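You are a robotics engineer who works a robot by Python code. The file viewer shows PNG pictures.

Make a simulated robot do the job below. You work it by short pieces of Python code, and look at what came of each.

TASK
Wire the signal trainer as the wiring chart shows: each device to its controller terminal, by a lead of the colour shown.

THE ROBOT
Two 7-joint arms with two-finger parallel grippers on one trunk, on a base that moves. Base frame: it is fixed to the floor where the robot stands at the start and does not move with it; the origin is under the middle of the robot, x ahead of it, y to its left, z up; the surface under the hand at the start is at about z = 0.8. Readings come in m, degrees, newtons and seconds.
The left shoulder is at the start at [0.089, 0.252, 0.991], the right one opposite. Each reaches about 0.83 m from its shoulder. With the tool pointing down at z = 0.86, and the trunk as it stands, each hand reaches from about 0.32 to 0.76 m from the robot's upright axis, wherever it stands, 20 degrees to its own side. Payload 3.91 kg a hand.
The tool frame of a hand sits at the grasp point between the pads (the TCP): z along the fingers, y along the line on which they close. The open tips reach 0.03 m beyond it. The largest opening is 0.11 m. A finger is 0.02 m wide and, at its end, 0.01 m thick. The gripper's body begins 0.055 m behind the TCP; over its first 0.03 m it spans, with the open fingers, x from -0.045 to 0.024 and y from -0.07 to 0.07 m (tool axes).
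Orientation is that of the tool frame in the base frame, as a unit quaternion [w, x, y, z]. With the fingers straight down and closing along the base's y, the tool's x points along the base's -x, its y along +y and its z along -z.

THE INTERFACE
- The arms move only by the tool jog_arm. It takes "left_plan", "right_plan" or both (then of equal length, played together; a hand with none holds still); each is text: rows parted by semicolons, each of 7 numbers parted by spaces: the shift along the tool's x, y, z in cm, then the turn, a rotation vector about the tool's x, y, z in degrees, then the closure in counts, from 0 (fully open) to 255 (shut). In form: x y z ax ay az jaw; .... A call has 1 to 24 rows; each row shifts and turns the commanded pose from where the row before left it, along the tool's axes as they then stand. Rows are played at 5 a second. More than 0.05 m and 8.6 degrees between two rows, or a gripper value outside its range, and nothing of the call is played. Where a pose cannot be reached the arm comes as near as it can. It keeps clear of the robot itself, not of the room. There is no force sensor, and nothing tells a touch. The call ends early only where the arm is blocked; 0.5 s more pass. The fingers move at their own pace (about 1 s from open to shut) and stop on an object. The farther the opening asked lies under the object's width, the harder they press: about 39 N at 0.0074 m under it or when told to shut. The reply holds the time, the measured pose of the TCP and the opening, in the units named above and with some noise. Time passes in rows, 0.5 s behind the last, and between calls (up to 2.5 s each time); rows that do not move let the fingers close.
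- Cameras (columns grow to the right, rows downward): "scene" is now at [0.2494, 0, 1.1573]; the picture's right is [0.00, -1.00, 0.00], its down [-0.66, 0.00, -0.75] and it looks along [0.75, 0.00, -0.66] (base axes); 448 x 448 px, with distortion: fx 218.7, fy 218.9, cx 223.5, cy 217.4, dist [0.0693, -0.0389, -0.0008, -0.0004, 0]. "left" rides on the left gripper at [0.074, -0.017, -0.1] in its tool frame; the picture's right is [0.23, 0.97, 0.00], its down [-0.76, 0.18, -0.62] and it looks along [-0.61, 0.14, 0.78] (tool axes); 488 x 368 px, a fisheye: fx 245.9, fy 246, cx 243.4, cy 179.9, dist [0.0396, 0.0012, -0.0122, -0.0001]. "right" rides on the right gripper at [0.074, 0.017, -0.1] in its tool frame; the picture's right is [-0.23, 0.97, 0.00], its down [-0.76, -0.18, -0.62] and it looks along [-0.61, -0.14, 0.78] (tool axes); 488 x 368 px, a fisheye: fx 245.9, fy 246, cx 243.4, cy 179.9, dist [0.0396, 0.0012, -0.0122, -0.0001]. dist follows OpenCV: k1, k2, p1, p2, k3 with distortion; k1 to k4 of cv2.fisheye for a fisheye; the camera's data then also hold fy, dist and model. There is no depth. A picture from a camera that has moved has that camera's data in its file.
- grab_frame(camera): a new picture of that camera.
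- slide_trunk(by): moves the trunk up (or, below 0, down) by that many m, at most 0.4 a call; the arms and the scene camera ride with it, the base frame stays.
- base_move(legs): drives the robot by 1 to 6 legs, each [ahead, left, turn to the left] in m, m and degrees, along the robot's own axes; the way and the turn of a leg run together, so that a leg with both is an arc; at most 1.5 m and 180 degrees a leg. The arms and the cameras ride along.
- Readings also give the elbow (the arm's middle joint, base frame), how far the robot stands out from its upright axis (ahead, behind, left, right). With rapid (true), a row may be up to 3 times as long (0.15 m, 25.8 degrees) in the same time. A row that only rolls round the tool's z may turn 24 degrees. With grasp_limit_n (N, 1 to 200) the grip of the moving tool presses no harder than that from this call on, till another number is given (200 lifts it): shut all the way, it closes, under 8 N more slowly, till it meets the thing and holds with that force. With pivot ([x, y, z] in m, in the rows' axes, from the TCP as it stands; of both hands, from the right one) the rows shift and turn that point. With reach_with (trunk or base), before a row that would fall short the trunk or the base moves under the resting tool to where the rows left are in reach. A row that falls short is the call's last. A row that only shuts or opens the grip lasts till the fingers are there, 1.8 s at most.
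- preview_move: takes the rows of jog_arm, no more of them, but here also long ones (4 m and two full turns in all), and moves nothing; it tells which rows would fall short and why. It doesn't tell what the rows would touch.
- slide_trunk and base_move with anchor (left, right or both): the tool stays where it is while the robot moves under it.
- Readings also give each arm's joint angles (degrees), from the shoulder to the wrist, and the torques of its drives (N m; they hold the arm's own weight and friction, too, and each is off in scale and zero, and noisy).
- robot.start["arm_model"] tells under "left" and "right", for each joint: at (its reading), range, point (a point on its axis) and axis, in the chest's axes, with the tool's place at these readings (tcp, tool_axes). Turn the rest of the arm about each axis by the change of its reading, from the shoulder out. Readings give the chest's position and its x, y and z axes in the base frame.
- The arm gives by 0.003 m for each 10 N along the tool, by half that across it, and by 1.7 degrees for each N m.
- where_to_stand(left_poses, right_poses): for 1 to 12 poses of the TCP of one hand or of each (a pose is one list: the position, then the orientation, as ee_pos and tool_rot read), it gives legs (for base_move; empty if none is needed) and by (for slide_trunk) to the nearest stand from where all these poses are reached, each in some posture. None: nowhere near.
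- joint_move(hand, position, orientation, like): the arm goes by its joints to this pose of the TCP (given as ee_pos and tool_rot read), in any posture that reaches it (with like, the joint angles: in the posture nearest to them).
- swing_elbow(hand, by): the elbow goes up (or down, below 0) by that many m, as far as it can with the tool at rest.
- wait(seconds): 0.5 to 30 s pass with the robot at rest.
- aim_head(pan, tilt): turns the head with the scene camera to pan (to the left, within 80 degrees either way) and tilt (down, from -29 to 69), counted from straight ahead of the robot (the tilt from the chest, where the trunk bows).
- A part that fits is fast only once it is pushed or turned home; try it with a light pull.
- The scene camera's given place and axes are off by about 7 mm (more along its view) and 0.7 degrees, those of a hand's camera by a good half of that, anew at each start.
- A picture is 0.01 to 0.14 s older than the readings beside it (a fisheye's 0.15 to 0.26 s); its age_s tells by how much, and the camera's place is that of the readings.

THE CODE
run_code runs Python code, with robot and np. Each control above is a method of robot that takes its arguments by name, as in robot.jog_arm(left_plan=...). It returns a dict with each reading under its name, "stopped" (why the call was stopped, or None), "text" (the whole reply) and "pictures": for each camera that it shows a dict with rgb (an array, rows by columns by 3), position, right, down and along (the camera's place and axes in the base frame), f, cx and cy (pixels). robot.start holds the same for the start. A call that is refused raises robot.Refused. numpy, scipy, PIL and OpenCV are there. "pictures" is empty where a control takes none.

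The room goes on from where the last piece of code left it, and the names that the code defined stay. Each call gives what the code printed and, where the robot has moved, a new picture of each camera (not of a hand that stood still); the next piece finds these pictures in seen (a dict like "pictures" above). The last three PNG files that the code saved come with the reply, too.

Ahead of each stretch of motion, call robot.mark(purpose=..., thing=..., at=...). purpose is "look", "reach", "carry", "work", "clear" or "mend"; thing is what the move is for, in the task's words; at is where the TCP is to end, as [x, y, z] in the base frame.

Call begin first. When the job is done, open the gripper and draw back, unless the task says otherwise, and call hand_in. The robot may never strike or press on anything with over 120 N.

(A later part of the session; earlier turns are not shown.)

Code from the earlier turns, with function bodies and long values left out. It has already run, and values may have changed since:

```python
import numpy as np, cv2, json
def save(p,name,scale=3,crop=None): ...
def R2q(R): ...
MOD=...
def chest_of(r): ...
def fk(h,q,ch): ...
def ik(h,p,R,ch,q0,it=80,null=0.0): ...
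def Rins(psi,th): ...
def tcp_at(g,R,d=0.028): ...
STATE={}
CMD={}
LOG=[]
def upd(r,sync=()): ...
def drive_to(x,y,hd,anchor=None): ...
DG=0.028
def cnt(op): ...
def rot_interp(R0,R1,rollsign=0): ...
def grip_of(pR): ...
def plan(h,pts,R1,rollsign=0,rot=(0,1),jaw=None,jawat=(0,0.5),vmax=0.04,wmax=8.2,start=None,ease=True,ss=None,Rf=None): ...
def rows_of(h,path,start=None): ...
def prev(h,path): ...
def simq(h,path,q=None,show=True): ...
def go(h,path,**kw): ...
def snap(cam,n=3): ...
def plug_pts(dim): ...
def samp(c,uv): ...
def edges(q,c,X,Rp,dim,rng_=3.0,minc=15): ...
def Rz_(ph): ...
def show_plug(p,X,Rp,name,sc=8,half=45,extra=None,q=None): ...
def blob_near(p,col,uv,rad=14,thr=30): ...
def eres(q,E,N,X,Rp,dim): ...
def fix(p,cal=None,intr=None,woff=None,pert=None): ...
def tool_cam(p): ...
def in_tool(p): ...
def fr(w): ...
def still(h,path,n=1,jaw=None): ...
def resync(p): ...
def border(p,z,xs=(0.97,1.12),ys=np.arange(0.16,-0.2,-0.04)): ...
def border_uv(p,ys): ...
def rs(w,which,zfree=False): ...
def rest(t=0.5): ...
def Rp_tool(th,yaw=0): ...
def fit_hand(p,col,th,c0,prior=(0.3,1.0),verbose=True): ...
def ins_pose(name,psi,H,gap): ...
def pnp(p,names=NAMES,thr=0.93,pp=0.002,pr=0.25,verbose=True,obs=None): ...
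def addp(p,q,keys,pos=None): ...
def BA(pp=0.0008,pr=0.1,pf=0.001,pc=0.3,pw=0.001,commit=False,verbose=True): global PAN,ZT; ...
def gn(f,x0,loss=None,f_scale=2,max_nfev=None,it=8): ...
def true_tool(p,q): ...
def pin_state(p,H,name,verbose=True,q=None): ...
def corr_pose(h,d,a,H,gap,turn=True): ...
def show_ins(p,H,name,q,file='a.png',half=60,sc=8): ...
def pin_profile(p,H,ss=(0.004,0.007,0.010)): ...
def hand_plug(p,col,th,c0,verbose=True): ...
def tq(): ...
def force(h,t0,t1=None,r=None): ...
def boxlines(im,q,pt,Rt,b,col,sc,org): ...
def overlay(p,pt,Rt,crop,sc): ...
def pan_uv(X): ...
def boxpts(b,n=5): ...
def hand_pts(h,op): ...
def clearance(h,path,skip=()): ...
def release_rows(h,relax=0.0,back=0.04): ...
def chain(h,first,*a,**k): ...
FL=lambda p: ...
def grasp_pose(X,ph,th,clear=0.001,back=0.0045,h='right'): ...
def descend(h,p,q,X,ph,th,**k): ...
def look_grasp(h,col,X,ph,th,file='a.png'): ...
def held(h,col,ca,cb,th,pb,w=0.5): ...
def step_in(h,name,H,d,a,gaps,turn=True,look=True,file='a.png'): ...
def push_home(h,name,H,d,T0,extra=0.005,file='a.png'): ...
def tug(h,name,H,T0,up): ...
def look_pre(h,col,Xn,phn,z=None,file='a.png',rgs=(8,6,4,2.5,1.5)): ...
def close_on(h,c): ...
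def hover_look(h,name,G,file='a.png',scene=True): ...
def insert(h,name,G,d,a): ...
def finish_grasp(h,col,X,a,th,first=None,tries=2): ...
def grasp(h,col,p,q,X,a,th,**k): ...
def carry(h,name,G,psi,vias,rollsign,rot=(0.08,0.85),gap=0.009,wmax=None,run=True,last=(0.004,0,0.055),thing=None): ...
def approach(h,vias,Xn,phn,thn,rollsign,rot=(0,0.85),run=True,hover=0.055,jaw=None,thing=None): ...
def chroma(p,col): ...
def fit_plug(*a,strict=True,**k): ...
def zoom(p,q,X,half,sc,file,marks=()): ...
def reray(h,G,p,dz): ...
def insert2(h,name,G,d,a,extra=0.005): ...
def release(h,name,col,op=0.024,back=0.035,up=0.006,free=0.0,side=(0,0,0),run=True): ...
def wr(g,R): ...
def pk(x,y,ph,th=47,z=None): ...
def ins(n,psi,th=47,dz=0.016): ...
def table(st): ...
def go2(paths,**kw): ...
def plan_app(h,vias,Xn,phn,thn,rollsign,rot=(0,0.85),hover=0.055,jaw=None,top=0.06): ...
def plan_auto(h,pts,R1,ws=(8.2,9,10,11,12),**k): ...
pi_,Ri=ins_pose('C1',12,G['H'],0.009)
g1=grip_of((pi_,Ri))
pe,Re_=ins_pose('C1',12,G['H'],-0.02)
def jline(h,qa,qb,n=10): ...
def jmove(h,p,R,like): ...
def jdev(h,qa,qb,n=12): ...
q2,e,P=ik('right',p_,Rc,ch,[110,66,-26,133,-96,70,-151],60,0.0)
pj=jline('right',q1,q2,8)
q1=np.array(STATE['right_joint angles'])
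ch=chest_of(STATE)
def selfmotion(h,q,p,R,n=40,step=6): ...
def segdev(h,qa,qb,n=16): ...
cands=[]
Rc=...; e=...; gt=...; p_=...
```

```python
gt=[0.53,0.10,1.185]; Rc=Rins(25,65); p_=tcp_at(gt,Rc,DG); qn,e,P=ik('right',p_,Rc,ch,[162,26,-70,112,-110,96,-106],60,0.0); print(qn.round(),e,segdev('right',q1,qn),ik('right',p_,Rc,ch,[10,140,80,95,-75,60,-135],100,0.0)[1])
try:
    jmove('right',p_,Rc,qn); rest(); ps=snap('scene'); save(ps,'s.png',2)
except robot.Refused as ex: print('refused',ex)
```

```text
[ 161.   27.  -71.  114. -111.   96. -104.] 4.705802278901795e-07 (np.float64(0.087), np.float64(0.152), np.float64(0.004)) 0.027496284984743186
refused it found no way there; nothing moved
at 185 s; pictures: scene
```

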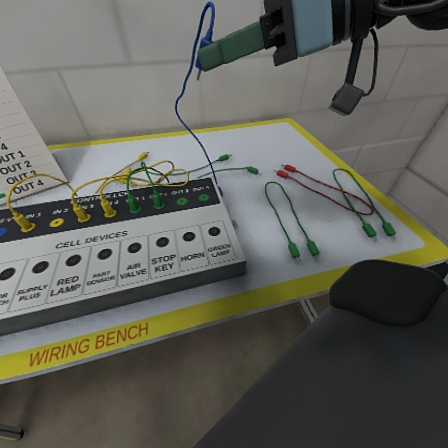

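```python
print(type(LOG),len(LOG))
for nm in ['R6','R7','R8','R10','R12','R14','Rd','Re','Rh','Ri_','Rb','Rc_']:
    v=globals().get(nm)
    if isinstance(v,dict) and 'r' in v: print(nm,v['r']['right_joint angles'],v['r']['right_ee_pos'])
def chain_plan(h,legs,**k):
    out=[]; st=None
    for pts,R1 in legs:
        pa=plan(h,pts,R1,start=st,ease=False,**k); out+=pa; st=pa[-1][:2]
    return out
tail=[([[0.53,0.10,1.2]],Rins(30,60)),([[0.58,0.2,1.19],[0.63,0.285,1.07],g1+[0,0,0.06],g1],Ri)]
for nm,legs in {'direct':[], 'low':[([[0.58,-0.08,1.0]],Rins(52,70))],'right':[([[0.56,-0.14,1.08]],Rins(52,70))],'right2':[([[0.56,-0.2,1.08]],Rins(52,70))],'fwd':[([[0.66,-0.07,1.1]],Rins(52,70))],'rf':[([[0.56,-0.14,1.08]],Rins(52,70)),([[0.68,-0.14,1.08]],Rins(40,70))]}.items():
    print(nm,end=': '); prev('right',chain_plan('right',legs+tail))
```

```text
<class 'list'> 0
R6 [153.8, 38.5, -102.1, 98.2, -104.8, 75.1, -56.5] [0.736, 0.1696, 0.9916]
R7 [146.9, 34.8, -102.8, 114.1, -117.6, 64.0, -108.8] [0.6384, 0.2508, 0.9228]
R8 [145.8, 35.3, -104.5, 116.5, -120.9, 63.0, -105.2] [0.6311, 0.2455, 0.9017]
R10 [144.9, 35.8, -104.7, 116.3, -122.1, 62.0, -105.0] [0.6336, 0.2449, 0.8969]
R12 [143.3, 35.7, -105.2, 116.7, -124.4, 61.8, -103.7] [0.6342, 0.2462, 0.8847]
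R14 [143.5, 35.5, -105.0, 116.3, -123.1, 62.2, -104.4] [0.6346, 0.2467, 0.885]
Rd [122.7, 77.1, -77.5, 136.2, -108.4, 57.1, -144.7] [0.6153, 0.0587, 0.906]
Re [140.7, 54.8, -101.7, 140.0, -135.8, 81.0, -89.2] [0.61, 0.1114, 0.8956]
Rh [141.5, 55.5, -99.7, 143.8, -133.2, 84.2, -88.3] [0.589, 0.103, 0.9052]
Ri_ [41.5, 125.8, 20.6, 61.7, -49.3, 90.2, -149.6] [0.7034, -0.2589, 1.247]
Rb [112.6, 52.3, -66.6, 46.1, -135.9, 60.7, 47.9] [0.9756, -0.2345, 0.8296]
Rc_ [125.4, 71.8, -91.0, 96.5, -64.9, 57.8, -43.6] [0.7306, 0.0009, 0.8317]
direct: preview 18 rows: right hand would fall short: row 5, 6, 7, 8, 9, 12, 13, 14, 15, 16, 17, 18 (row 5: the arm would meet the robot's body; short by 0.027 m and 3.0 degrees; another posture of the arm reaches the last pose; with reach_with the robot looks for a place from which the rows are in reach)
low: preview 23 rows: right hand would fall short: row 9, 10, 11, 13, 14, 15, 16, 17, 18, 19, 20, 21, 22, 23 (row 9: the arm would meet the robot's body; short by 0.007 m and 1.0 degrees; another posture of the arm reaches the last pose; with reach_with the robot looks for a place from which the rows are in reach)
right: preview 22 rows: right hand would fall short: row 8, 9, 10, 11, 12, 13 (row 8: the arm would meet the robot's body; short by 0.005 m and 0.0 degrees; another posture of the arm reaches the last pose; with reach_with the robot looks for a place from which the rows are in reach)
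right2: preview 25 rows: right hand would fall short: row 6, 7, 8, 9, 10, 11, 12, 13 (row 6: the arm would meet the robot's body; short by 0.03 m and 2.0 degrees; another posture of the arm reaches the last pose; with reach_with the robot looks for a place from which the rows are in reach)
fwd: preview 22 rows: right hand would fall short: row 9, 10, 12, 13, 14, 15, 16, 17, 18, 19, 20, 21, 22 (row 9: the arm would meet the robot's body; short by 0.022 m and 2.0 degrees; another posture of the arm reaches the last pose; with reach_with the robot looks for a place from which the rows are in reach)
rf: preview 25 rows: right hand would fall short: row 7, 8, 9, 10, 11, 12, 13 (row 7: the arm would meet the robot's body; short by 0.066 m and 3.0 degrees; another posture of the arm reaches the last pose; with reach_with the robot looks for a place from which the rows are in reach)
at 185 s; pictures: scene
```

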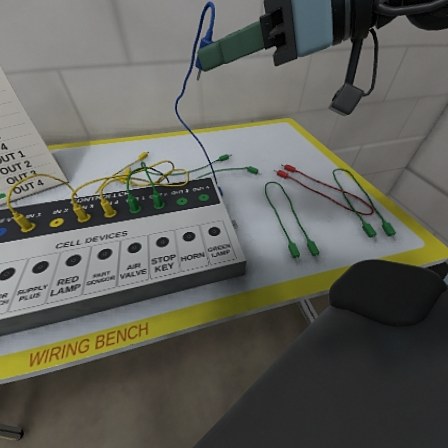

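```python
cands=[]
for gt,psi,th in (([0.55,0.18,1.18],70,58),([0.57,0.17,1.17],60,55),([0.59,0.15,1.17],50,55),([0.58,0.2,1.15],60,55),([0.61,0.15,1.15],45,55)):
    Rc=Rins(psi,th); p_=tcp_at(gt,Rc,DG); qn,e,P=ik('right',p_,Rc,ch,[152,28,-72,95,-95,72,-135],60,0.0)
    ef=min(ik('right',p_,Rc,ch,[a_,140,b_,95,-75,60,-145],100,0.0)[1] for a_,b_ in((10,80),(-20,100)))
    w_=robot.where_to_stand(right_poses=[list(map(float,np.r_[p_,R2q(Rc)]))])
    print(gt,psi,th,qn.round(),round(e,4),'flipped err',round(ef,3),segdev('right',q1,qn),'wrist',P[5].round(2),w_['text'][:150]); cands.append((p_,Rc,qn,ef))
```

```text
[0.55, 0.18, 1.18] 70 58 [ 150.   28.  -66.   94.  -85.   67. -157.] 0.0 flipped err 0.021 (np.float64(0.116), np.float64(0.197), np.float64(0.0)) wrist [0.49 0.01 1.3 ] legs: []
by: 0.0
[0.57, 0.17, 1.17] 60 55 [ 152.   27.  -70.   94.  -91.   71. -148.] 0.0 flipped err 0.033 (np.float64(0.118), np.float64(0.193), np.float64(0.0)) wrist [0.48 0.02 1.3 ] legs: []
by: 0.0
[0.59, 0.15, 1.17] 50 55 [ 155.   28.  -72.   96.  -96.   74. -139.] 0.0 flipped err 0.028 (np.float64(0.119), np.float64(0.186), np.float64(0.0)) wrist [0.48 0.01 1.3 ] legs: []
by: 0.0
[0.58, 0.2, 1.15] 60 55 [ 151.   24.  -72.   92.  -94.   69. -147.] 0.0 flipped err 0.07 (np.float64(0.123), np.float64(0.204), np.float64(0.0)) wrist [0.49 0.05 1.27] legs: []
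by: 0.0
[0.61, 0.15, 1.15] 45 55 [ 154.   28.  -75.   96. -100.   74. -134.] 0.0 flipped err 0.036 (np.float64(0.121), np.float64(0.184), np.float64(0.003)) wrist [0.48 0.02 1.28] legs: []
by: 0.0
at 185 s; pictures: scene
```

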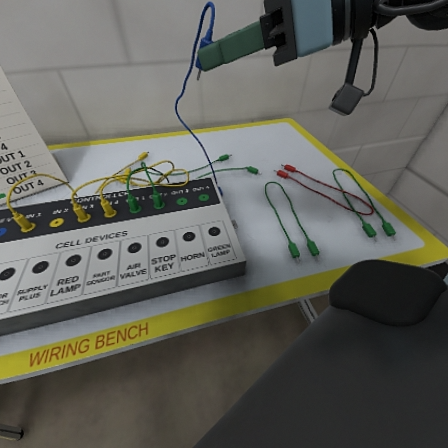

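```python
ps=snap('scene'); zoom(ps,fix(ps),np.array([0.63,-0.11,0.85]),50,9,'a.png',[np.array([0.63,-0.115,0.85]),np.array([0.63,-0.115,0.80])])
def tract(grips,P0,L=0.37,z=0.85):
    P=np.array(P0[:2],float); out=[]
    for g in grips:
        r=np.sqrt(max(L*L-(g[2]-z)**2,0.0009)); d=P-g[:2]; n=np.linalg.norm(d)
        if n>r: P=g[:2]+d/n*r
        out.append(P.copy())
    return np.array(out)
for gt,psi,th in (([0.55,0.18,1.18],70,58),([0.52,0.19,1.17],75,55),([0.50,0.2,1.16],85,55),([0.52,0.21,1.15],70,55),([0.53,0.2,1.17],70,50)):
    Rc=Rins(psi,th); p_=tcp_at(gt,Rc,DG); qn,e,P=ik('right',p_,Rc,ch,[152,28,-72,95,-85,67,-155],60,0.0)
    ef=min(ik('right',p_,Rc,ch,[a_,140,b_,95,-75,60,-145],100,0.0)[1] for a_,b_ in((10,80),(-20,100)))
    gs=np.array([grip_of(fk('right',q1+(qn-q1)*s,ch)[:2]) for s in np.linspace(0,1,41)]); T=tract(gs,[0.63,-0.11]); u=pan_uv(np.c_[T,np.full(len(T),0.85)])
    print(gt,psi,th,qn.round(),round(e,4),'flip',round(ef,3),segdev('right',q1,qn),'wrist',P[5].round(2),'plug uv',u[-1,:2].round(3),robot.where_to_stand(right_poses=[list(map(float,np.r_[p_,R2q(Rc)]))])['text'].replace('\n',' ')); print('    ',gs[::8].round(2).tolist())
```

```text
[0.55, 0.18, 1.18] 70 58 [ 152.   28.  -69.   94.  -83.   65. -157.] 0.0 flip 0.021 (np.float64(0.115), np.float64(0.195), np.float64(0.0)) wrist [0.49 0.01 1.3 ] plug uv [ 0.081 -0.339] legs: [] by: 0.0
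     [[0.56, -0.07, 1.1], [0.61, -0.15, 1.13], [0.64, -0.15, 1.13], [0.65, -0.05, 1.14], [0.61, 0.07, 1.17], [0.55, 0.18, 1.18]]
[0.52, 0.19, 1.17] 75 55 [ 152.   27.  -68.   95.  -80.   67. -159.] 0.0 flip 0.034 (np.float64(0.108), np.float64(0.195), np.float64(0.0)) wrist [0.47 0.02 1.3 ] plug uv [ 0.071 -0.342] legs: [] by: 0.0
     [[0.56, -0.07, 1.1], [0.6, -0.15, 1.13], [0.64, -0.14, 1.13], [0.64, -0.04, 1.14], [0.59, 0.08, 1.17], [0.52, 0.19, 1.17]]
[0.5, 0.2, 1.16] 85 55 [ 149.   26.  -66.   95.  -74.   66. -169.] 0.0001 flip 0.044 (np.float64(0.106), np.float64(0.199), np.float64(0.0)) wrist [0.48 0.02 1.28] plug uv [ 0.066 -0.344] legs: [] by: 0.0
     [[0.56, -0.07, 1.1], [0.6, -0.15, 1.13], [0.63, -0.14, 1.13], [0.63, -0.04, 1.14], [0.58, 0.09, 1.16], [0.5, 0.2, 1.16]]
[0.52, 0.21, 1.15] 70 55 [ 153.   25.  -72.   98.  -86.   65. -150.] 0.0 flip 0.059 (np.float64(0.104), np.float64(0.195), np.float64(0.0)) wrist [0.46 0.04 1.28] plug uv [ 0.078 -0.352] legs: [] by: 0.0
     [[0.56, -0.07, 1.1], [0.61, -0.15, 1.13], [0.64, -0.13, 1.12], [0.64, -0.03, 1.13], [0.59, 0.1, 1.15], [0.52, 0.21, 1.15]]
[0.53, 0.2, 1.17] 70 50 [ 155.   22.  -71.   89.  -80.   72. -156.] 0.0 flip 0.077 (np.float64(0.118), np.float64(0.206), np.float64(0.0)) wrist [0.47 0.04 1.31] plug uv [ 0.075 -0.334] legs: [] by: 0.0
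     [[0.56, -0.07, 1.1], [0.61, -0.16, 1.13], [0.65, -0.14, 1.13], [0.65, -0.04, 1.14], [0.6, 0.1, 1.16], [0.53, 0.2, 1.17]]
at 185 s; pictures: scene, a.png
```

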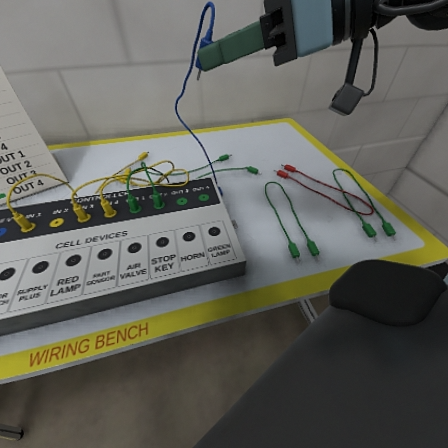

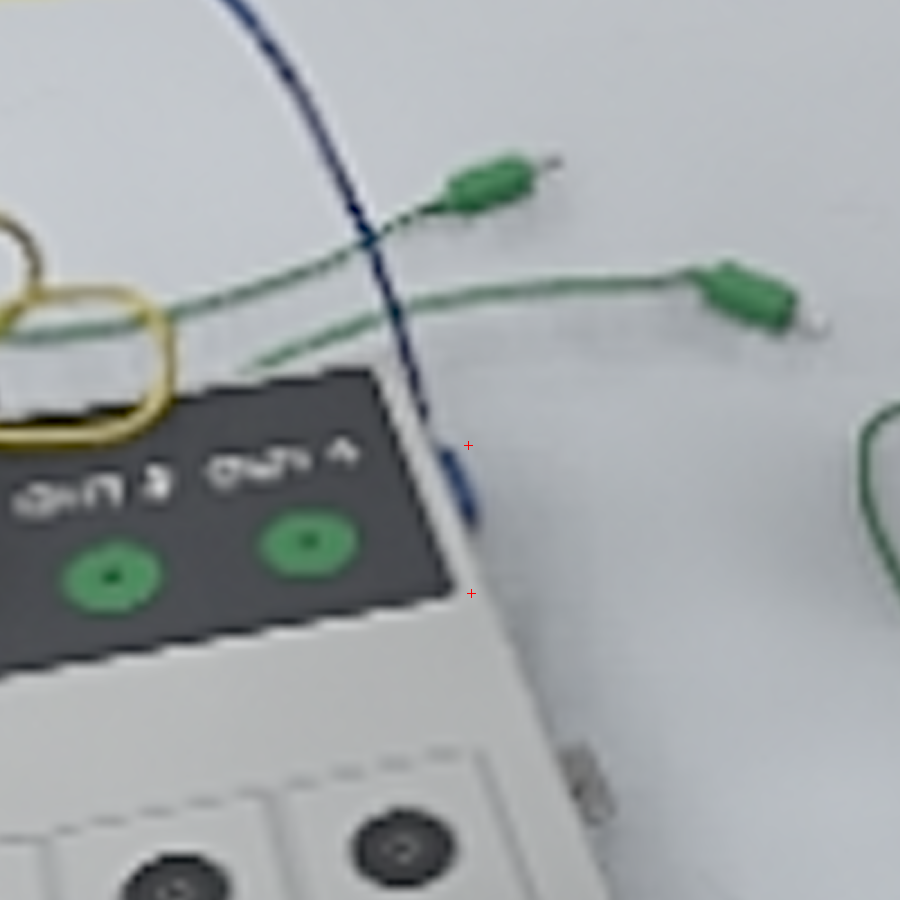

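```python
done=False
for gt,psi,th in (([0.50,0.2,1.165],80,55),([0.52,0.19,1.17],72,55),([0.52,0.17,1.16],62,58)):
    Rc=Rins(psi,th); p_=tcp_at(gt,Rc,DG); qn,e,P=ik('right',p_,Rc,ch,[160,28,-79,95,-78,60,-158],60,0.0)
    ef=min(ik('right',p_,Rc,ch,[a_,140,b_,95,-75,60,-145],100,0.0)[1] for a_,b_ in((10,80),(-20,100))); print(gt,qn.round(),round(ef,3),segdev('right',q1,qn))
    if ef<0.015: continue
    try: jmove('right',p_,Rc,qn); done=True; break
    except robot.Refused as ex: print('refused',ex)
if done: rest(); ps=snap('scene'); save(ps,'s.png',2)
```

```text
[0.5, 0.2, 1.165] [ 157.   27.  -76.   96.  -72.   60. -164.] 0.04 (np.float64(0.103), np.float64(0.192), np.float64(0.0))
refused it found no way there; nothing moved
[0.52, 0.19, 1.17] [ 160.   28.  -78.   96.  -76.   60. -156.] 0.036 (np.float64(0.105), np.float64(0.187), np.float64(0.0))
refused it found no way there; nothing moved
[0.52, 0.17, 1.16] [ 164.   32.  -83.  106.  -86.   58. -139.] 0.006 (np.float64(0.091), np.float64(0.166), np.float64(0.0))
at 185 s; pictures: scene
```

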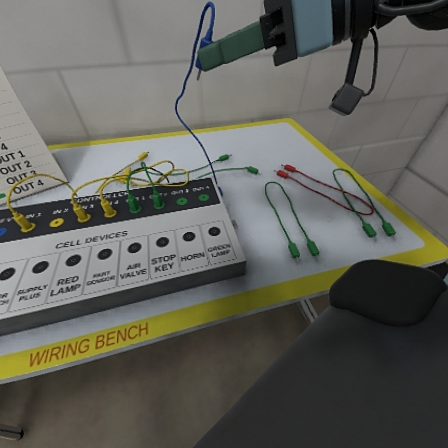

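```python
res=[]; g0=grip_of(CMD['right'])
for dx in(-0.03,0,0.03):
 for dy in(-0.09,-0.06,-0.03,0):
  for dz in(-0.04,0):
   for psi in(52,68):
    gt=g0+[dx,dy,dz]; Rc=Rins(psi,70); p_=tcp_at(gt,Rc,DG)
    for q0 in ([60,72,15,132,-90,65,-153],[80,72,0,132,-92,65,-153],[100,78,-20,132,-90,55,-153]):
        q2,e,P=ik('right',p_,Rc,ch,q0,40,0.0)
        if e<1e-3 and q2[1]<83 and q2[6]>-170 and q2[3]<141: res.append((segdev('right',q1,q2,8)[1],np.round([dx,dy,dz],2).tolist(),psi,q2.round(),P[3].round(2)))
res.sort(key=lambda r:r[0]+0.4*np.linalg.norm(r[1]))
for r in res[:16]: print(r)
```

```text
(np.float64(0.006), [-0.03, -0.06, -0.04], 52, array([  57.,   72.,   25.,  139.,  -86.,   66., -161.]), array([ 0.32, -0.49,  0.92]))
(np.float64(0.007), [-0.03, -0.06, -0.04], 52, array([  58.,   71.,   24.,  139.,  -87.,   67., -161.]), array([ 0.33, -0.49,  0.91]))
(np.float64(0.012), [-0.03, -0.06, 0.0], 52, array([  71.,   80.,   14.,  135.,  -81.,   63., -160.]), array([ 0.32, -0.5 ,  0.97]))
(np.float64(0.017), [-0.03, -0.03, -0.04], 52, array([  70.,   77.,    8.,  141.,  -91.,   60., -154.]), array([ 0.33, -0.5 ,  0.95]))
(np.float64(0.013), [0.0, -0.06, -0.04], 52, array([  62.,   73.,   16.,  134.,  -87.,   63., -165.]), array([ 0.33, -0.49,  0.93]))
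(np.float64(0.014), [0.0, -0.06, -0.04], 52, array([  63.,   73.,   16.,  134.,  -88.,   64., -165.]), array([ 0.33, -0.49,  0.92]))
(np.float64(0.02), [-0.03, -0.03, -0.04], 52, array([  72.,   74.,    8.,  141.,  -92.,   63., -154.]), array([ 0.34, -0.49,  0.94]))
(np.float64(0.017), [-0.03, -0.06, 0.0], 52, array([  76.,   76.,   12.,  135.,  -82.,   68., -159.]), array([ 0.34, -0.5 ,  0.95]))
(np.float64(0.009), [-0.03, -0.09, 0.0], 52, array([  61.,   75.,   29.,  133.,  -78.,   70., -165.]), array([ 0.32, -0.5 ,  0.94]))
(np.float64(0.01), [-0.03, -0.09, 0.0], 52, array([  64.,   73.,   27.,  133.,  -79.,   72., -165.]), array([ 0.33, -0.5 ,  0.93]))
(np.float64(0.014), [0.0, -0.09, 0.0], 52, array([  66.,   76.,   19.,  128.,  -79.,   67., -169.]), array([ 0.33, -0.5 ,  0.95]))
(np.float64(0.03), [0.0, -0.03, -0.04], 52, array([  78.,   77.,   -3.,  136.,  -92.,   58., -158.]), array([ 0.34, -0.49,  0.95]))
(np.float64(0.015), [0.0, -0.09, 0.0], 52, array([  67.,   76.,   18.,  128.,  -80.,   68., -169.]), array([ 0.33, -0.5 ,  0.94]))
(np.float64(0.027), [0.0, -0.06, 0.0], 52, array([  82.,   81.,   -1.,  130.,  -81.,   59., -164.]), array([ 0.33, -0.5 ,  0.98]))
(np.float64(0.031), [0.0, -0.03, -0.04], 52, array([  77.,   71.,    0.,  136.,  -93.,   64., -158.]), array([ 0.36, -0.48,  0.93]))
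(np.float64(0.011), [-0.03, -0.09, -0.04], 52, array([  55.,   65.,   33.,  137.,  -84.,   75., -167.]), array([ 0.33, -0.48,  0.88]))
at 185 s; pictures: none, as the robot has not moved
```

```python
gt=g0+[-0.005,-0.035,-0.03]; Rc=Rins(50,70); p_=tcp_at(gt,Rc,DG); q2,e,P=ik('right',p_,Rc,ch,[80,75,-2,135,-91,61,-157],40,0.0); print(q2.round(),segdev('right',q1,q2),P[3].round(2))
try: jmove('right',p_,Rc,q2)
except robot.Refused as ex: print('refused',ex)
for nm,legs in {'a':[([[0.54,-0.04,1.15],[0.535,0.09,1.2]],Rins(65,58)),([[0.56,0.19,1.18],[0.63,0.285,1.06],g1+[0,0,0.06],g1],Ri)]}.items():
    print(nm,end=': '); prev('right',chain_plan('right',legs))
```

```text
[  80.   76.   -2.  137.  -93.   62. -155.] (np.float64(0.02), np.float64(0.029), np.float64(0.0)) [ 0.34 -0.49  0.95]
t 186.6 err mm [ 0.2  0.6 -0.5] q [62.3, 105.3, 1.5, 136.5, -80.8, 30.6, -157.6] None
a: preview 19 rows: right hand would fall short: row 9, 10, 11, 12, 13, 14, 15, 16, 17, 19 (row 9: joint 2 at its end (1 is at the shoulder); short by 0.023 m and 3.0 degrees; another posture of the arm reaches the last pose; with reach_with the robot looks for a place from which the rows are in reach)
at 187 s; pictures: scene, right
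```

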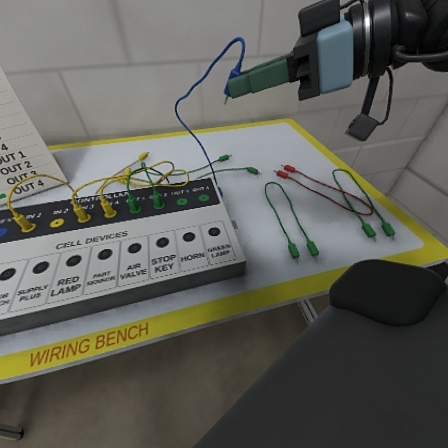

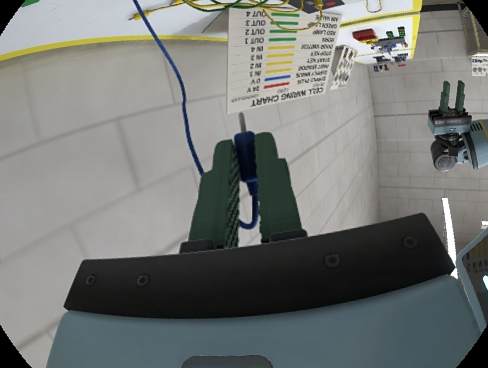

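```python
q1=np.array(STATE['right_joint angles']); ch=chest_of(STATE); pS,RS,P,A=fk('right',q1,ch); print(STATE['right_elbow'],P[3].round(3))
for qq,E in selfmotion('right',q1,pS,RS,step=8)[::2]: print(qq.round(),E.round(2))
S_,E_,W_=P[1],P[3],P[5]; pole=-ch[1][:,1]; sw=(W_-S_)/np.linalg.norm(W_-S_); ua=(P[2]-S_)/np.linalg.norm(P[2]-S_)
print('cone',np.degrees(np.arccos(ua@sw)),'pole angle',np.degrees(np.arccos(pole@sw)))
```

```text
[0.2571, -0.5131, 1.086] [ 0.256 -0.514  1.084]
[  61.  121.   -5.  136.  -62.   14. -172.] [ 0.22 -0.49  1.16]
[  62.  118.   -4.  137.  -69.   18. -166.] [ 0.22 -0.5   1.14]
[  62.  110.   -1.  137.  -78.   26. -159.] [ 0.24 -0.51  1.11]
[  61.  101.    5.  137.  -83.   35. -156.] [ 0.27 -0.52  1.06]
[  54.   95.   14.  137.  -86.   41. -155.] [ 0.29 -0.52  1.04]
[  44.   93.   26.  136.  -87.   44. -155.] [ 0.29 -0.52  1.03]
[  33.   92.   37.  136.  -87.   45. -155.] [ 0.3  -0.51  1.02]
[  22.   92.   49.  136.  -87.   45. -155.] [ 0.3  -0.51  1.02]
[  10.   92.   60.  136.  -88.   46. -155.] [ 0.3  -0.51  1.02]
[  -1.   91.   72.  136.  -88.   46. -155.] [ 0.3  -0.51  1.02]
[ -12.   91.   83.  136.  -88.   47. -155.] [ 0.3  -0.51  1.01]
[ -23.   91.   94.  136.  -88.   47. -155.] [ 0.3  -0.51  1.01]
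[ -35.   91.  106.  136.  -88.   47. -155.] [ 0.3  -0.51  1.01]
[ -46.   92.  117.  136.  -88.   47. -155.] [ 0.3  -0.51  1.01]
[ -57.   92.  129.  136.  -88.   48. -155.] [ 0.3  -0.51  1.01]
[ -68.   92.  140.  136.  -88.   48. -155.] [ 0.31 -0.51  1.01]
cone 63.58711567508933 pole angle 64.98560315952214
at 187 s; pictures: none, as the robot has not moved
```

```python
r=robot.swing_elbow(hand='right',by=-0.14); upd(r); print(r['t'],r['right_joint angles'],r['right_elbow'],r['stopped'],(np.array(r['right_ee_pos'])-CMD['right'][0]).round(4))
for nm,legs in {'a':[([[0.54,-0.04,1.13],[0.535,0.09,1.2]],Rins(65,58)),([[0.56,0.19,1.18],[0.63,0.285,1.06],g1+[0,0,0.06],g1],Ri)]}.items():
    print(nm,end=': '); prev('right',chain_plan('right',legs))
```

```text
188.5 [37.2, 93.0, 34.0, 136.2, -86.2, 44.7, -155.3] [0.2965, -0.5171, 1.0224] None [0.0001 0.0004 0.    ]
a: preview 18 rows: right hand would fall short: row 8, 9, 10, 11, 12, 13, 14, 15, 16, 17 (row 8: joint 2 at its end (1 is at the shoulder); short by 0.022 m and 2.0 degrees; another posture of the arm reaches the last pose; with reach_with the robot looks for a place from which the rows are in reach)
at 189 s; pictures: scene
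```

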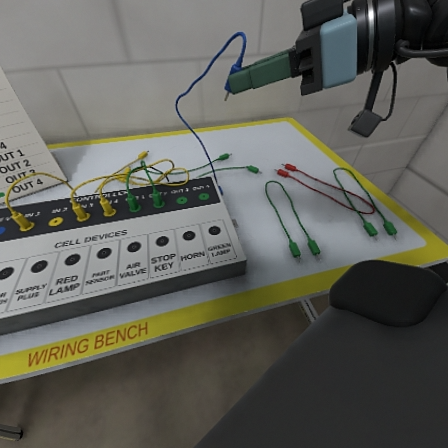

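```python
g0=grip_of(CMD['right']); R0_=CMD['right'][1]
tail=[([[0.54,-0.04,1.12],[0.535,0.09,1.19]],Rins(65,58)),([[0.56,0.19,1.17],[0.63,0.285,1.06],g1+[0,0,0.06],g1],Ri)]
def quiet(h,path):
    k=int(np.ceil(len(path)/24)); sub=path[::-1][::k][::-1]
    return robot.preview_move(**{h+'_plan':rows_of(h,sub)})['text']
for dv in ([0,0,-0.02],[0,0,-0.04],[0,-0.02,-0.02],[0,-0.02,0],[0,-0.035,-0.035],[0.02,-0.02,-0.03],[-0.02,-0.02,-0.02],[0,0.02,-0.04],[0.03,0,-0.04],[0,0,-0.08],[0,-0.05,-0.05]):
  for th in (70,58,80):
    t=quiet('right',chain_plan('right',[([g0+dv],Rins(50,th))]+tail)); print(dv,th,t[:120])
```

```text
[0, 0, -0.02] 70 right hand would fall short: row 10, 11, 12, 13, 14, 15, 16, 17, 18, 20 (row 10: joint 2 at its end (1 is at the shoulde
[0, 0, -0.02] 58 right hand would fall short: row 11, 12, 13, 14, 15, 16, 17, 18, 19, 20, 21 (row 11: joint 2 at its end (1 is at the sho
[0, 0, -0.02] 80 right hand would fall short: row 11, 12, 13, 14, 15, 16, 17, 18, 19, 20, 21 (row 11: joint 2 at its end (1 is at the sho
[0, 0, -0.04] 70 right hand would fall short: row 11, 12, 13, 14, 15, 16, 17, 18, 19, 20, 21 (row 11: joint 2 at its end (1 is at the sho
[0, 0, -0.04] 58 right hand would fall short: row 11, 12, 13, 14, 15, 16, 17, 18, 19, 20, 21 (row 11: joint 2 at its end (1 is at the sho
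[0, 0, -0.04] 80 every row is in reach
[0, -0.02, -0.02] 70 right hand would fall short: row 10, 11, 12, 13, 14, 15, 16, 17, 18, 20 (row 10: joint 2 at its end (1 is at the shoulde
[0, -0.02, -0.02] 58 right hand would fall short: row 11, 12, 13, 14, 15, 16, 17, 18, 19, 20, 21 (row 11: joint 2 at its end (1 is at the sho
[0, -0.02, -0.02] 80 right hand would fall short: row 11, 12, 13, 14, 15, 16, 17, 18, 19, 20, 21 (row 11: joint 2 at its end (1 is at the sho
[0, -0.02, 0] 70 right hand would fall short: row 10, 11, 12, 13, 14, 15, 16, 17, 18, 20 (row 10: joint 2 at its end (1 is at the shoulde
[0, -0.02, 0] 58 right hand would fall short: row 11, 12, 13, 14, 15, 16, 17, 18, 19, 20, 21 (row 11: joint 2 at its end (1 is at the sho
[0, -0.02, 0] 80 every row is in reach
[0, -0.035, -0.035] 70 every row is in reach
[0, -0.035, -0.035] 58 right hand would fall short: row 11, 12, 13, 14, 15, 16, 17, 18, 19, 20, 21 (row 11: joint 2 at its end (1 is at the sho
[0, -0.035, -0.035] 80 every row is in reach
[0.02, -0.02, -0.03] 70 every row is in reach
[0.02, -0.02, -0.03] 58 right hand would fall short: row 11, 12, 13, 14, 15, 16, 17, 18, 19, 20, 21 (row 11: joint 2 at its end (1 is at the sho
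[0.02, -0.02, -0.03] 80 right hand would fall short: row 11, 12, 13, 14, 15, 16, 17, 18, 19, 20, 21 (row 11: joint 2 at its end (1 is at the sho
[-0.02, -0.02, -0.02] 70 right hand would fall short: row 10, 11, 12, 13, 14, 15, 16, 17, 18, 20 (row 10: joint 2 at its end (1 is at the shoulde
[-0.02, -0.02, -0.02] 58 right hand would fall short: row 11, 12, 13, 14, 15, 16, 17, 18, 19, 20, 21 (row 11: joint 2 at its end (1 is at the sho
[-0.02, -0.02, -0.02] 80 right hand would fall short: row 11, 12, 13, 14, 15, 16, 17, 18, 19, 20, 21 (row 11: joint 2 at its end (1 is at the sho
[0, 0.02, -0.04] 70 right hand would fall short: row 11, 12, 13, 14, 15, 16, 17, 18, 19, 20, 21 (row 11: joint 2 at its end (1 is at the sho
[0, 0.02, -0.04] 58 right hand would fall short: row 11, 12, 13, 14, 15, 16, 17, 18, 19, 20, 21 (row 11: joint 2 at its end (1 is at the sho
[0, 0.02, -0.04] 80 every row is in reach
[0.03, 0, -0.04] 70 right hand would fall short: row 11, 12, 13, 14, 15, 16, 17, 18, 19, 20, 21 (row 11: joint 2 at its end (1 is at the sho
[0.03, 0, -0.04] 58 right hand would fall short: row 11, 12, 13, 14, 15, 16, 17, 18, 19, 20, 21 (row 11: joint 2 at its end (1 is at the sho
[0.03, 0, -0.04] 80 every row is in reach
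[0, 0, -0.08] 70 every row is in reach
[0, 0, -0.08] 58 right hand would fall short: row 12, 13, 14, 15, 16, 17, 18, 19, 20, 21, 22 (row 12: joint 2 at its end (1 is at the sho
[0, 0, -0.08] 80 right hand would fall short: row 3 (row 3: joint 4 at its end (1 is at the shoulder); short by 0.02 m and 2.0 degrees; a
[0, -0.05, -0.05] 70 right hand would fall short: row 12, 13, 14, 15, 16, 17, 18, 19, 20, 21, 22 (row 12: joint 2 at its end (1 is at the sho
[0, -0.05, -0.05] 58 every row is in reach
[0, -0.05, -0.05] 80 right hand would fall short: row 12, 13, 14, 15, 16, 17, 18, 19, 20, 21, 22 (row 12: joint 2 at its end (1 is at the sho
at 189 s; pictures: scene
```

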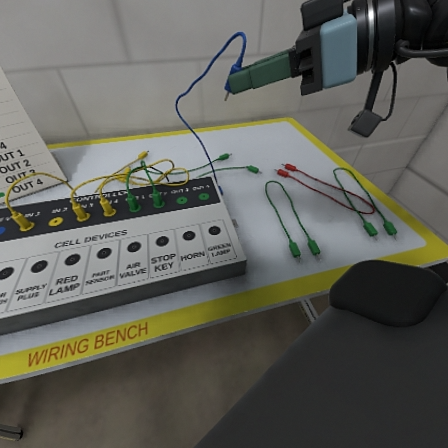

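```python
ch=chest_of(STATE); qn=np.array(STATE['right_joint angles'])
def simmin(h,path,q):
    for p,R,j in path: q,e,P=ik(h,p,R,ch,q,10,0.0)
    return q
for dv,psi,th in (([0,0,-0.04],50,80),([0.03,0,-0.04],50,80),([0,0.02,-0.04],50,80),([0,-0.035,-0.035],50,80),([0,0,-0.08],50,70),([0,0,-0.04],62,80),([0.01,0.01,-0.04],62,82),([0,0,0],62,85),([0.0,0.03,-0.03],65,85),([0,0,-0.02],60,88)):
    pa_=plan('right',[g0+dv],Rins(psi,th),vmax=0.005,wmax=1); t=quiet('right',chain_plan('right',[([g0+dv],Rins(psi,th))]+tail)); print(dv,psi,th,simmin('right',pa_,qn).round(),t[:50])
```

```text
[0, 0, -0.04] 50 80 [  33.   76.   31.  143. -104.   41. -155.] every row is in reach
[0.03, 0, -0.04] 50 80 [  31.   83.   27.  138. -104.   33. -155.] every row is in reach
[0, 0.02, -0.04] 50 80 [  32.   85.   27.  144. -113.   34. -143.] every row is in reach
[0, -0.035, -0.035] 50 80 [  33.   67.   38.  141.  -94.   50. -167.] every row is in reach
[0, 0, -0.08] 50 70 [  31.   80.   29.  143. -101.   45. -156.] every row is in reach
[0, 0, -0.04] 62 80 [  52.   61.   20.  135.  -85.   56. -172.] right hand would fall short: row 2 (row 2: joint 7
[0.01, 0.01, -0.04] 62 82 [  52.   63.   16.  134.  -86.   49. -172.] right hand would fall short: row 3 (row 3: joint 7
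[0, 0, 0] 62 85 [  57.   62.   19.  134.  -84.   53. -172.] right hand would fall short: row 3 (row 3: joint 7
[0.0, 0.03, -0.03] 65 85 [  57.   60.   12.  135.  -87.   48. -172.] right hand would fall short: row 3 (row 3: joint 7
[0, 0, -0.02] 60 88 [  44.   64.   24.  137.  -87.   42. -172.] right hand would fall short: row 3 (row 3: joint 7
at 189 s; pictures: scene
```

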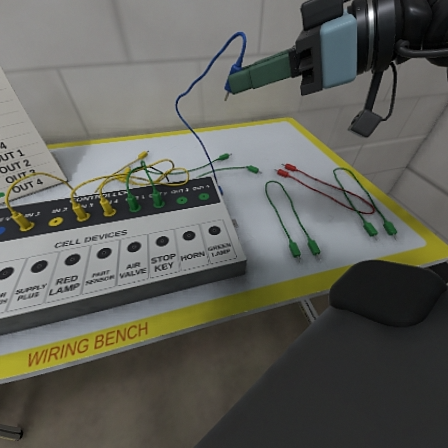

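```python
pa_=plan('right',[g0+[0,0,-0.02]],Rins(53,83),ease=False); print(len(pa_),simmin('right',plan('right',[g0+[0,0,-0.02]],Rins(53,83),vmax=0.005,wmax=1),qn).round(),quiet('right',chain_plan('right',[([g0+[0,0,-0.02]],Rins(53,83))]+tail)))
go('right',pa_); print(STATE['right_elbow'])
print(quiet('right',chain_plan('right',tail)))
```

```text
2 [  34.   77.   32.  141.  -98.   38. -161.] every row is in reach
t 189.4 tcp [ 0.5379 -0.1283  1.0525] err mm [-0.4 -1.1 -0.9] deg [-0.1 -0.2 -0.4] open 0.0117 q [34.1, 75.8, 31.6, 141.4, -98.4, 38.6, -160.3] stop None
[0.2943, -0.5099, 0.9167]
every row is in reach
at 190 s; pictures: scene, right
```

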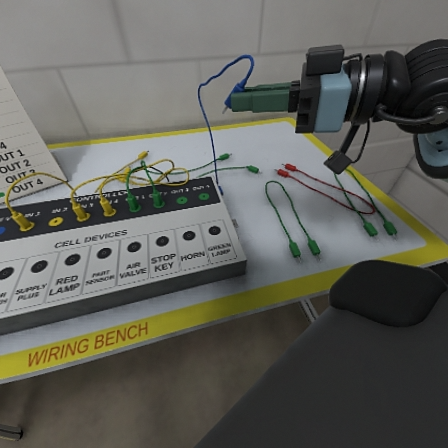

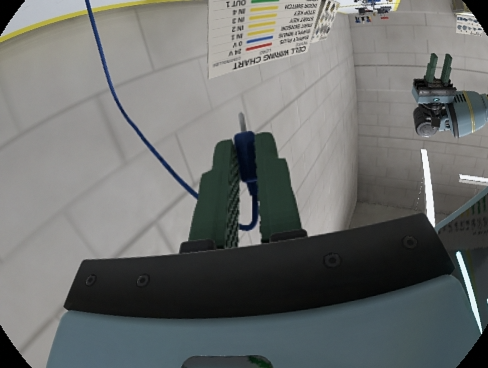

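```python
def plan_keys(h,pts,keys,**k):
    """orientation key frames [(s,R),...] along the path"""
    R0=CMD[h][1] if k.get('start') is None else k['start'][1]; ks=[(0.0,R0,0)]+[(x[0],x[1],x[2] if len(x)>2 else 0) for x in keys]; fs=[rot_interp(ks[i][1],ks[i+1][1],ks[i+1][2])[0] for i in range(len(ks)-1)]
    def Rf(t):
        for i in range(len(fs)):
            if t<=ks[i+1][0] or i==len(fs)-1: return fs[i](float(np.clip((t-ks[i][0])/(ks[i+1][0]-ks[i][0]),0,1)))
    return plan(h,pts,ks[-1][1],Rf=Rf,**k)
def simtr(h,path,null=0.0,every=3):
    q=np.array(STATE[h+'_joint angles']); ch=chest_of(STATE); o=[]
    for i,(p,R,j) in enumerate(path):
        q,e,P=ik(h,p,R,ch,q,12,null)
        if i%every==every-1 or i==len(path)-1: print('  ',i,grip_of((p,R)).round(2),q.round(),round(e,4),'elbow',P[3].round(2))
    return q
pa=plan_keys('right',[[0.54,-0.04,1.13],[0.53,0.07,1.2],[0.545,0.19,1.185],[0.63,0.285,1.06],g1+[0,0,0.06],g1],[(0.25,Rins(58,70)),(0.45,Rins(55,58)),(0.88,Ri)],vmax=0.036)
print(len(pa),quiet('right',pa),quiet('right',pa+[(pe,Re_,255)])); simtr('right',pa); T=tract([grip_of(x[:2]) for x in pa],[0.645,-0.115]); print(pan_uv(np.c_[T,np.full(len(T),0.85)])[::3,:2].round(3).tolist()); clearance('right',pa)
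```

```text
22 right hand would fall short: row 12, 13, 14, 15, 16, 17, 18, 19, 20, 21, 22 (row 12: the arm would meet the robot's body; short by 0.031 m and 5.0 degrees; another posture of the arm reaches the last pose; with reach_with the robot looks for a place from which the rows are in reach) right hand would fall short: row 12, 13, 14, 15, 16, 17, 18, 19, 20, 21, 22, 23 (row 12: the arm would meet the robot's body; short by 0.031 m and 5.0 degrees; another posture of the arm reaches the last pose; with reach_with the robot looks for a place from which the rows are in reach)
   2 [ 0.54 -0.05  1.12] [  39.  107.   30.  135.  -84.   26. -150.] 0.0 elbow [ 0.29 -0.5   1.1 ]
   5 [0.53 0.02 1.18] [  29.  129.   47.  121.  -60.   28. -157.] 0.0001 elbow [ 0.29 -0.43  1.21]
   8 [0.53 0.12 1.2 ] [  21.  147.   56.  106.  -55.   34. -151.] 0.0125 elbow [ 0.31 -0.33  1.26]
   11 [0.56 0.22 1.17] [  -2.  147.   80.   94.  -82.   57. -126.] 0.1337 elbow [ 0.4  -0.3   1.22]
   14 [0.61 0.27 1.1 ] [ -19.  147.   88.   90. -101.   73. -109.] 0.2396 elbow [ 0.46 -0.29  1.16]
   17 [0.65 0.3  1.01] [ -31.  147.   88.   89. -115.   86.  -92.] 0.3292 elbow [ 0.48 -0.28  1.1 ]
   20 [0.65 0.31 0.9 ] [ -44.  147.   88.   92. -127.   94.  -84.] 0.3614 elbow [ 0.5  -0.27  1.04]
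   21 [0.65 0.31 0.89] [ -47.  147.   89.   93. -130.   94.  -83.] 0.3635 elbow [ 0.5  -0.27  1.02]
[[0.142, -0.468], [0.142, -0.468], [0.089, -0.41], [0.053, -0.343], [0.048, -0.329], [0.048, -0.329], [0.048, -0.329], [0.048, -0.329]]
clear mm: finger-plug 15@21, finger-box 27@21
at 190 s; pictures: scene
```

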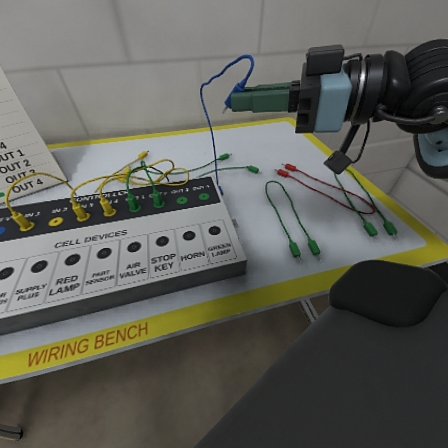

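```python
q1=np.array(STATE['right_joint angles']); ch=chest_of(STATE); g0=grip_of(CMD['right']); res=[]
for gt in ([0.55,-0.04,1.08],[0.55,0.0,1.10],[0.55,0.02,1.14],[0.58,-0.04,1.08],[0.58,0.0,1.12]):
  for psi,th in((55,80),(55,70),(60,62),(45,70)):
    Rc=Rins(psi,th); p_=tcp_at(gt,Rc,DG)
    for q0 in ([90,55,-5,130,-100,70,-150],[110,50,-20,125,-100,75,-150],[130,55,-45,125,-95,70,-150]):
        q2,e,P=ik('right',p_,Rc,ch,q0,40,0.0)
        if e<1e-3 and q2[1]<80: res.append((segdev('right',q1,q2,8),gt,psi,th,q2.round(),P[3].round(2)))
res.sort(key=lambda r:r[0][1])
for r in res[:12]: print(r)
# rows only: first legs that keep the elbow low
for dv,psi,th in (([0.06,0,-0.02],53,83),([0.08,0.03,-0.03],55,83),([0.04,0.05,-0.04],62,83),([0.02,0.08,-0.03],72,85),([0.02,0.12,0.0],75,85),([0.0,0.1,0.04],75,88)):
    pa_=plan('right',[g0+dv],Rins(psi,th),vmax=0.005,wmax=1); print(dv,psi,th,simmin('right',pa_,q1).round(),quiet('right',chain_plan('right',[([g0+dv],Rins(psi,th)),([[0.535,0.09,1.19]],Rins(65,62)),tail[1]]))[:60])
```

```text
((np.float64(0.002), np.float64(0.004), np.float64(0.0)), [0.58, -0.04, 1.08], 55, 80, array([ 107.,   75.,  -40.,  134., -105.,   42., -149.]), array([ 0.37, -0.48,  0.97]))
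((np.float64(0.004), np.float64(0.005), np.float64(0.0)), [0.55, -0.04, 1.08], 55, 70, array([ 117.,   71.,  -41.,  135.,  -96.,   58., -149.]), array([ 0.39, -0.46,  0.99]))
((np.float64(0.007), np.float64(0.007), np.float64(0.0)), [0.58, -0.04, 1.08], 55, 70, array([ 116.,   69.,  -42.,  129.,  -96.,   57., -154.]), array([ 0.4 , -0.46,  0.98]))
((np.float64(0.003), np.float64(0.008), np.float64(0.0)), [0.55, -0.04, 1.08], 55, 80, array([ 108.,   77.,  -39.,  139., -106.,   43., -144.]), array([ 0.36, -0.48,  0.98]))
((np.float64(0.008), np.float64(0.008), np.float64(0.0)), [0.55, -0.04, 1.08], 45, 70, array([ 123.,   68.,  -45.,  139., -107.,   67., -133.]), array([ 0.4 , -0.45,  1.  ]))
((np.float64(0.008), np.float64(0.009), np.float64(0.0)), [0.58, -0.04, 1.08], 45, 70, array([ 121.,   67.,  -46.,  134., -108.,   65., -137.]), array([ 0.41, -0.45,  0.99]))
((np.float64(0.011), np.float64(0.012), np.float64(0.0)), [0.55, -0.04, 1.08], 60, 62, array([ 121.,   67.,  -42.,  128.,  -85.,   67., -158.]), array([ 0.4 , -0.45,  1.  ]))
((np.float64(0.007), np.float64(0.012), np.float64(0.0)), [0.55, 0.0, 1.1], 55, 80, array([ 116.,   65.,  -42.,  137., -112.,   53., -138.]), array([ 0.41, -0.44,  0.98]))
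((np.float64(0.016), np.float64(0.017), np.float64(0.0)), [0.58, -0.04, 1.08], 60, 62, array([ 121.,   65.,  -43.,  122.,  -86.,   66., -163.]), array([ 0.41, -0.44,  0.99]))
((np.float64(0.007), np.float64(0.018), np.float64(0.0)), [0.55, -0.04, 1.08], 55, 80, array([  87.,   60.,  -10.,  139., -107.,   61., -151.]), array([ 0.4 , -0.44,  0.9 ]))
((np.float64(0.011), np.float64(0.018), np.float64(0.0)), [0.55, 0.0, 1.1], 55, 70, array([ 124.,   61.,  -45.,  132., -101.,   64., -143.]), array([ 0.43, -0.42,  1.  ]))
((np.float64(0.013), np.float64(0.019), np.float64(0.0)), [0.55, 0.0, 1.1], 45, 70, array([ 129.,   58.,  -49.,  135., -111.,   74., -128.]), array([ 0.44, -0.41,  1.02]))
[0.06, 0, -0.02] 53 83 [  33.   89.   18.  131.  -94.   20. -167.] every row is in reach
[0.08, 0.03, -0.03] 55 83 [  15.  103.   26.  127. -112.    4. -146.] every row is in reach
[0.04, 0.05, -0.04] 62 83 [  -4.   97.   48.  131.  -82.    9. -172.] right hand would fall short: row 11, 12, 13, 14, 15, 16, 17,
[0.02, 0.08, -0.03] 72 85 [ -66.  100.  128.  129.  -55.   20. -172.] right hand would fall short: row 2, 3 (row 2: joint 7 at its
[0.02, 0.12, 0.0] 75 85 [ -66.  110.  127.  125.  -72.   25. -172.] right hand would fall short: row 3 (row 3: joint 7 at its en
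[0.0, 0.1, 0.04] 75 88 [ -66.  107.  134.  128.  -67.   26. -172.] right hand would fall short: row 2, 3, 10, 11, 12, 13, 14, 1
at 190 s; pictures: scene
```

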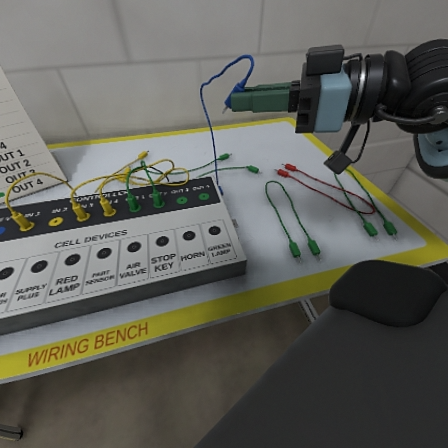

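```python
cands=[]
for gt,psi,th in (([0.53,0.19,1.18],68,55),([0.54,0.18,1.19],62,55),([0.52,0.2,1.17],72,55),([0.55,0.16,1.19],55,55)):
    Rc=Rins(psi,th); p_=tcp_at(gt,Rc,DG); qn,e,P=ik('right',p_,Rc,ch,[150,26,-64,95,-90,72,-152],60,0.0)
    ef=min(ik('right',p_,Rc,ch,[a_,140,b_,95,-75,60,-145],100,0.0)[1] for a_,b_ in((10,80),(-20,100),(30,50)))
    F=[fk('right',q1+(qn-q1)*s,ch) for s in np.linspace(0,1,41)]; gs=np.array([grip_of(f[:2]) for f in F]); T=tract(gs,[0.645,-0.115]); u=pan_uv(np.c_[T,np.full(len(T),0.85)])
    print(gt,psi,th,qn.round(),round(e,4),'flip',round(ef,3),segdev('right',q1,qn),'min elbow z',min(f[2][3][2] for f in F).round(3),'plug uv',u[-1,:2].round(3),robot.where_to_stand(right_poses=[list(map(float,np.r_[p_,R2q(Rc)]))])['text'].replace('\n',' ')); print('    ',gs[::8].round(2).tolist()); cands.append((p_,Rc,qn,ef))
```

```text
[0.53, 0.19, 1.18] 68 55 [ 151.   24.  -64.   94.  -88.   73. -152.] 0.0 flip 0.048 (np.float64(0.081), np.float64(0.111), np.float64(0.0)) min elbow z 0.865 plug uv [ 0.072 -0.325] legs: [] by: 0.0
     [[0.55, -0.11, 1.05], [0.6, -0.11, 1.06], [0.62, -0.06, 1.09], [0.61, 0.04, 1.12], [0.57, 0.13, 1.16], [0.53, 0.19, 1.18]]
[0.54, 0.18, 1.19] 62 55 [ 153.   24.  -65.   93.  -90.   75. -147.] 0.0 flip 0.05 (np.float64(0.081), np.float64(0.109), np.float64(0.0)) min elbow z 0.867 plug uv [ 0.07  -0.316] legs: [] by: 0.0
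     [[0.55, -0.11, 1.05], [0.6, -0.11, 1.06], [0.63, -0.06, 1.09], [0.62, 0.03, 1.12], [0.58, 0.12, 1.16], [0.54, 0.18, 1.19]]
[0.52, 0.2, 1.17] 72 55 [ 149.   23.  -63.   94.  -86.   72. -155.] 0.0 flip 0.052 (np.float64(0.081), np.float64(0.112), np.float64(0.0)) min elbow z 0.863 plug uv [ 0.072 -0.331] legs: [] by: 0.0
     [[0.55, -0.11, 1.05], [0.6, -0.11, 1.06], [0.62, -0.06, 1.08], [0.61, 0.04, 1.12], [0.56, 0.13, 1.15], [0.52, 0.2, 1.17]]
[0.55, 0.16, 1.19] 55 55 [ 155.   26.  -67.   96.  -93.   78. -141.] 0.0001 flip 0.036 (np.float64(0.075), np.float64(0.099), np.float64(0.0)) min elbow z 0.871 plug uv [ 0.08  -0.336] legs: [] by: 0.0
     [[0.55, -0.11, 1.05], [0.6, -0.11, 1.06], [0.62, -0.06, 1.09], [0.61, 0.03, 1.12], [0.58, 0.11, 1.16], [0.55, 0.16, 1.19]]
at 190 s; pictures: scene
```

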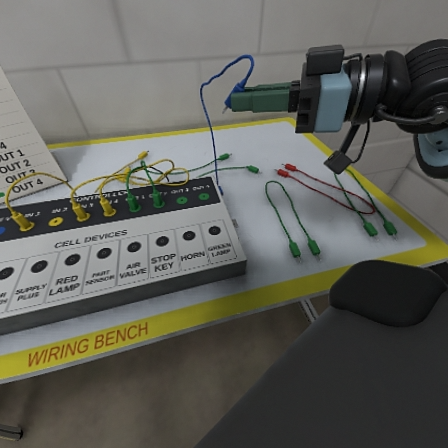

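```python
def front(q):
    pp,RR,P,A=fk('right',q,ch); S_,W_=P[1],P[5]; sw=(W_-S_)/np.linalg.norm(W_-S_); ua=(P[2]-S_)/np.linalg.norm(P[2]-S_)
    return np.degrees(np.arccos(-ch[1][:,1]@sw))-np.degrees(np.arccos(ua@sw))
print('now',front(q1)); res=[]
for dx in(-0.02,0,0.02,0.05):
 for dy in(0,0.02,0.04,0.06):
  for dz in(-0.04,-0.02,0,0.02):
   for psi,th in((53,83),(40,83),(53,70),(40,70),(30,75)):
    pa_=plan('right',[g0+[dx,dy,dz]],Rins(psi,th),vmax=0.015,wmax=4); q=simmin('right',pa_,q1)
    if q[3]<143.5 and q[1]<89: res.append((round(front(q),1),(dx,dy,dz),psi,th,q.round()))
res.sort(key=lambda r:-(r[0]+0.5*(90-r[4][1])))
for r in res[:6]: print(r)
res.sort(key=lambda r:-r[0])
for r in res[:8]: print(r)
```

```text
now -6.767114901566693
(np.float64(-2.4), (0.02, 0.02, -0.04), 53, 83, array([  34.,   81.,   18.,  140., -112.,   27., -153.]))
(np.float64(-0.4), (0.05, 0, -0.04), 40, 83, array([  44.,   85.,    6.,  142., -139.,   34., -124.]))
(np.float64(-6.1), (0.02, 0, -0.04), 53, 83, array([  31.,   74.,   26.,  139., -101.,   33., -166.]))
(np.float64(-2.3), (0.05, 0, -0.04), 53, 83, array([  33.,   82.,   18.,  133.,  -99.,   24., -167.]))
(np.float64(-8.6), (0, 0, -0.04), 53, 83, array([  30.,   70.,   30.,  143., -102.,   38., -165.]))
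(np.float64(-5.2), (0.02, 0, -0.02), 53, 83, array([  33.,   77.,   27.,  138.,  -99.,   33., -164.]))
(np.float64(-0.4), (0.05, 0, -0.04), 40, 83, array([  44.,   85.,    6.,  142., -139.,   34., -124.]))
(np.float64(-0.6), (0.05, 0, 0), 53, 83, array([  35.,   88.,   21.,  132.,  -93.,   23., -166.]))
(np.float64(-0.7), (0.02, 0.02, 0), 53, 83, array([  36.,   88.,   22.,  138., -105.,   26., -151.]))
(np.float64(-1.3), (0.02, 0, -0.04), 53, 70, array([  33.,   87.,   27.,  136.,  -91.,   40., -164.]))
(np.float64(-1.4), (0, 0.02, 0.02), 53, 83, array([  37.,   87.,   27.,  140., -102.,   31., -150.]))
(np.float64(-1.6), (0.05, 0, -0.02), 53, 83, array([  34.,   85.,   20.,  133.,  -96.,   24., -166.]))
(np.float64(-1.7), (0.02, 0.02, -0.02), 53, 83, array([  35.,   85.,   20.,  139., -109.,   26., -151.]))
(np.float64(-2.1), (0, 0, -0.02), 53, 70, array([  35.,   86.,   31.,  138.,  -89.,   44., -162.]))
at 190 s; pictures: none, as the robot has not moved
```

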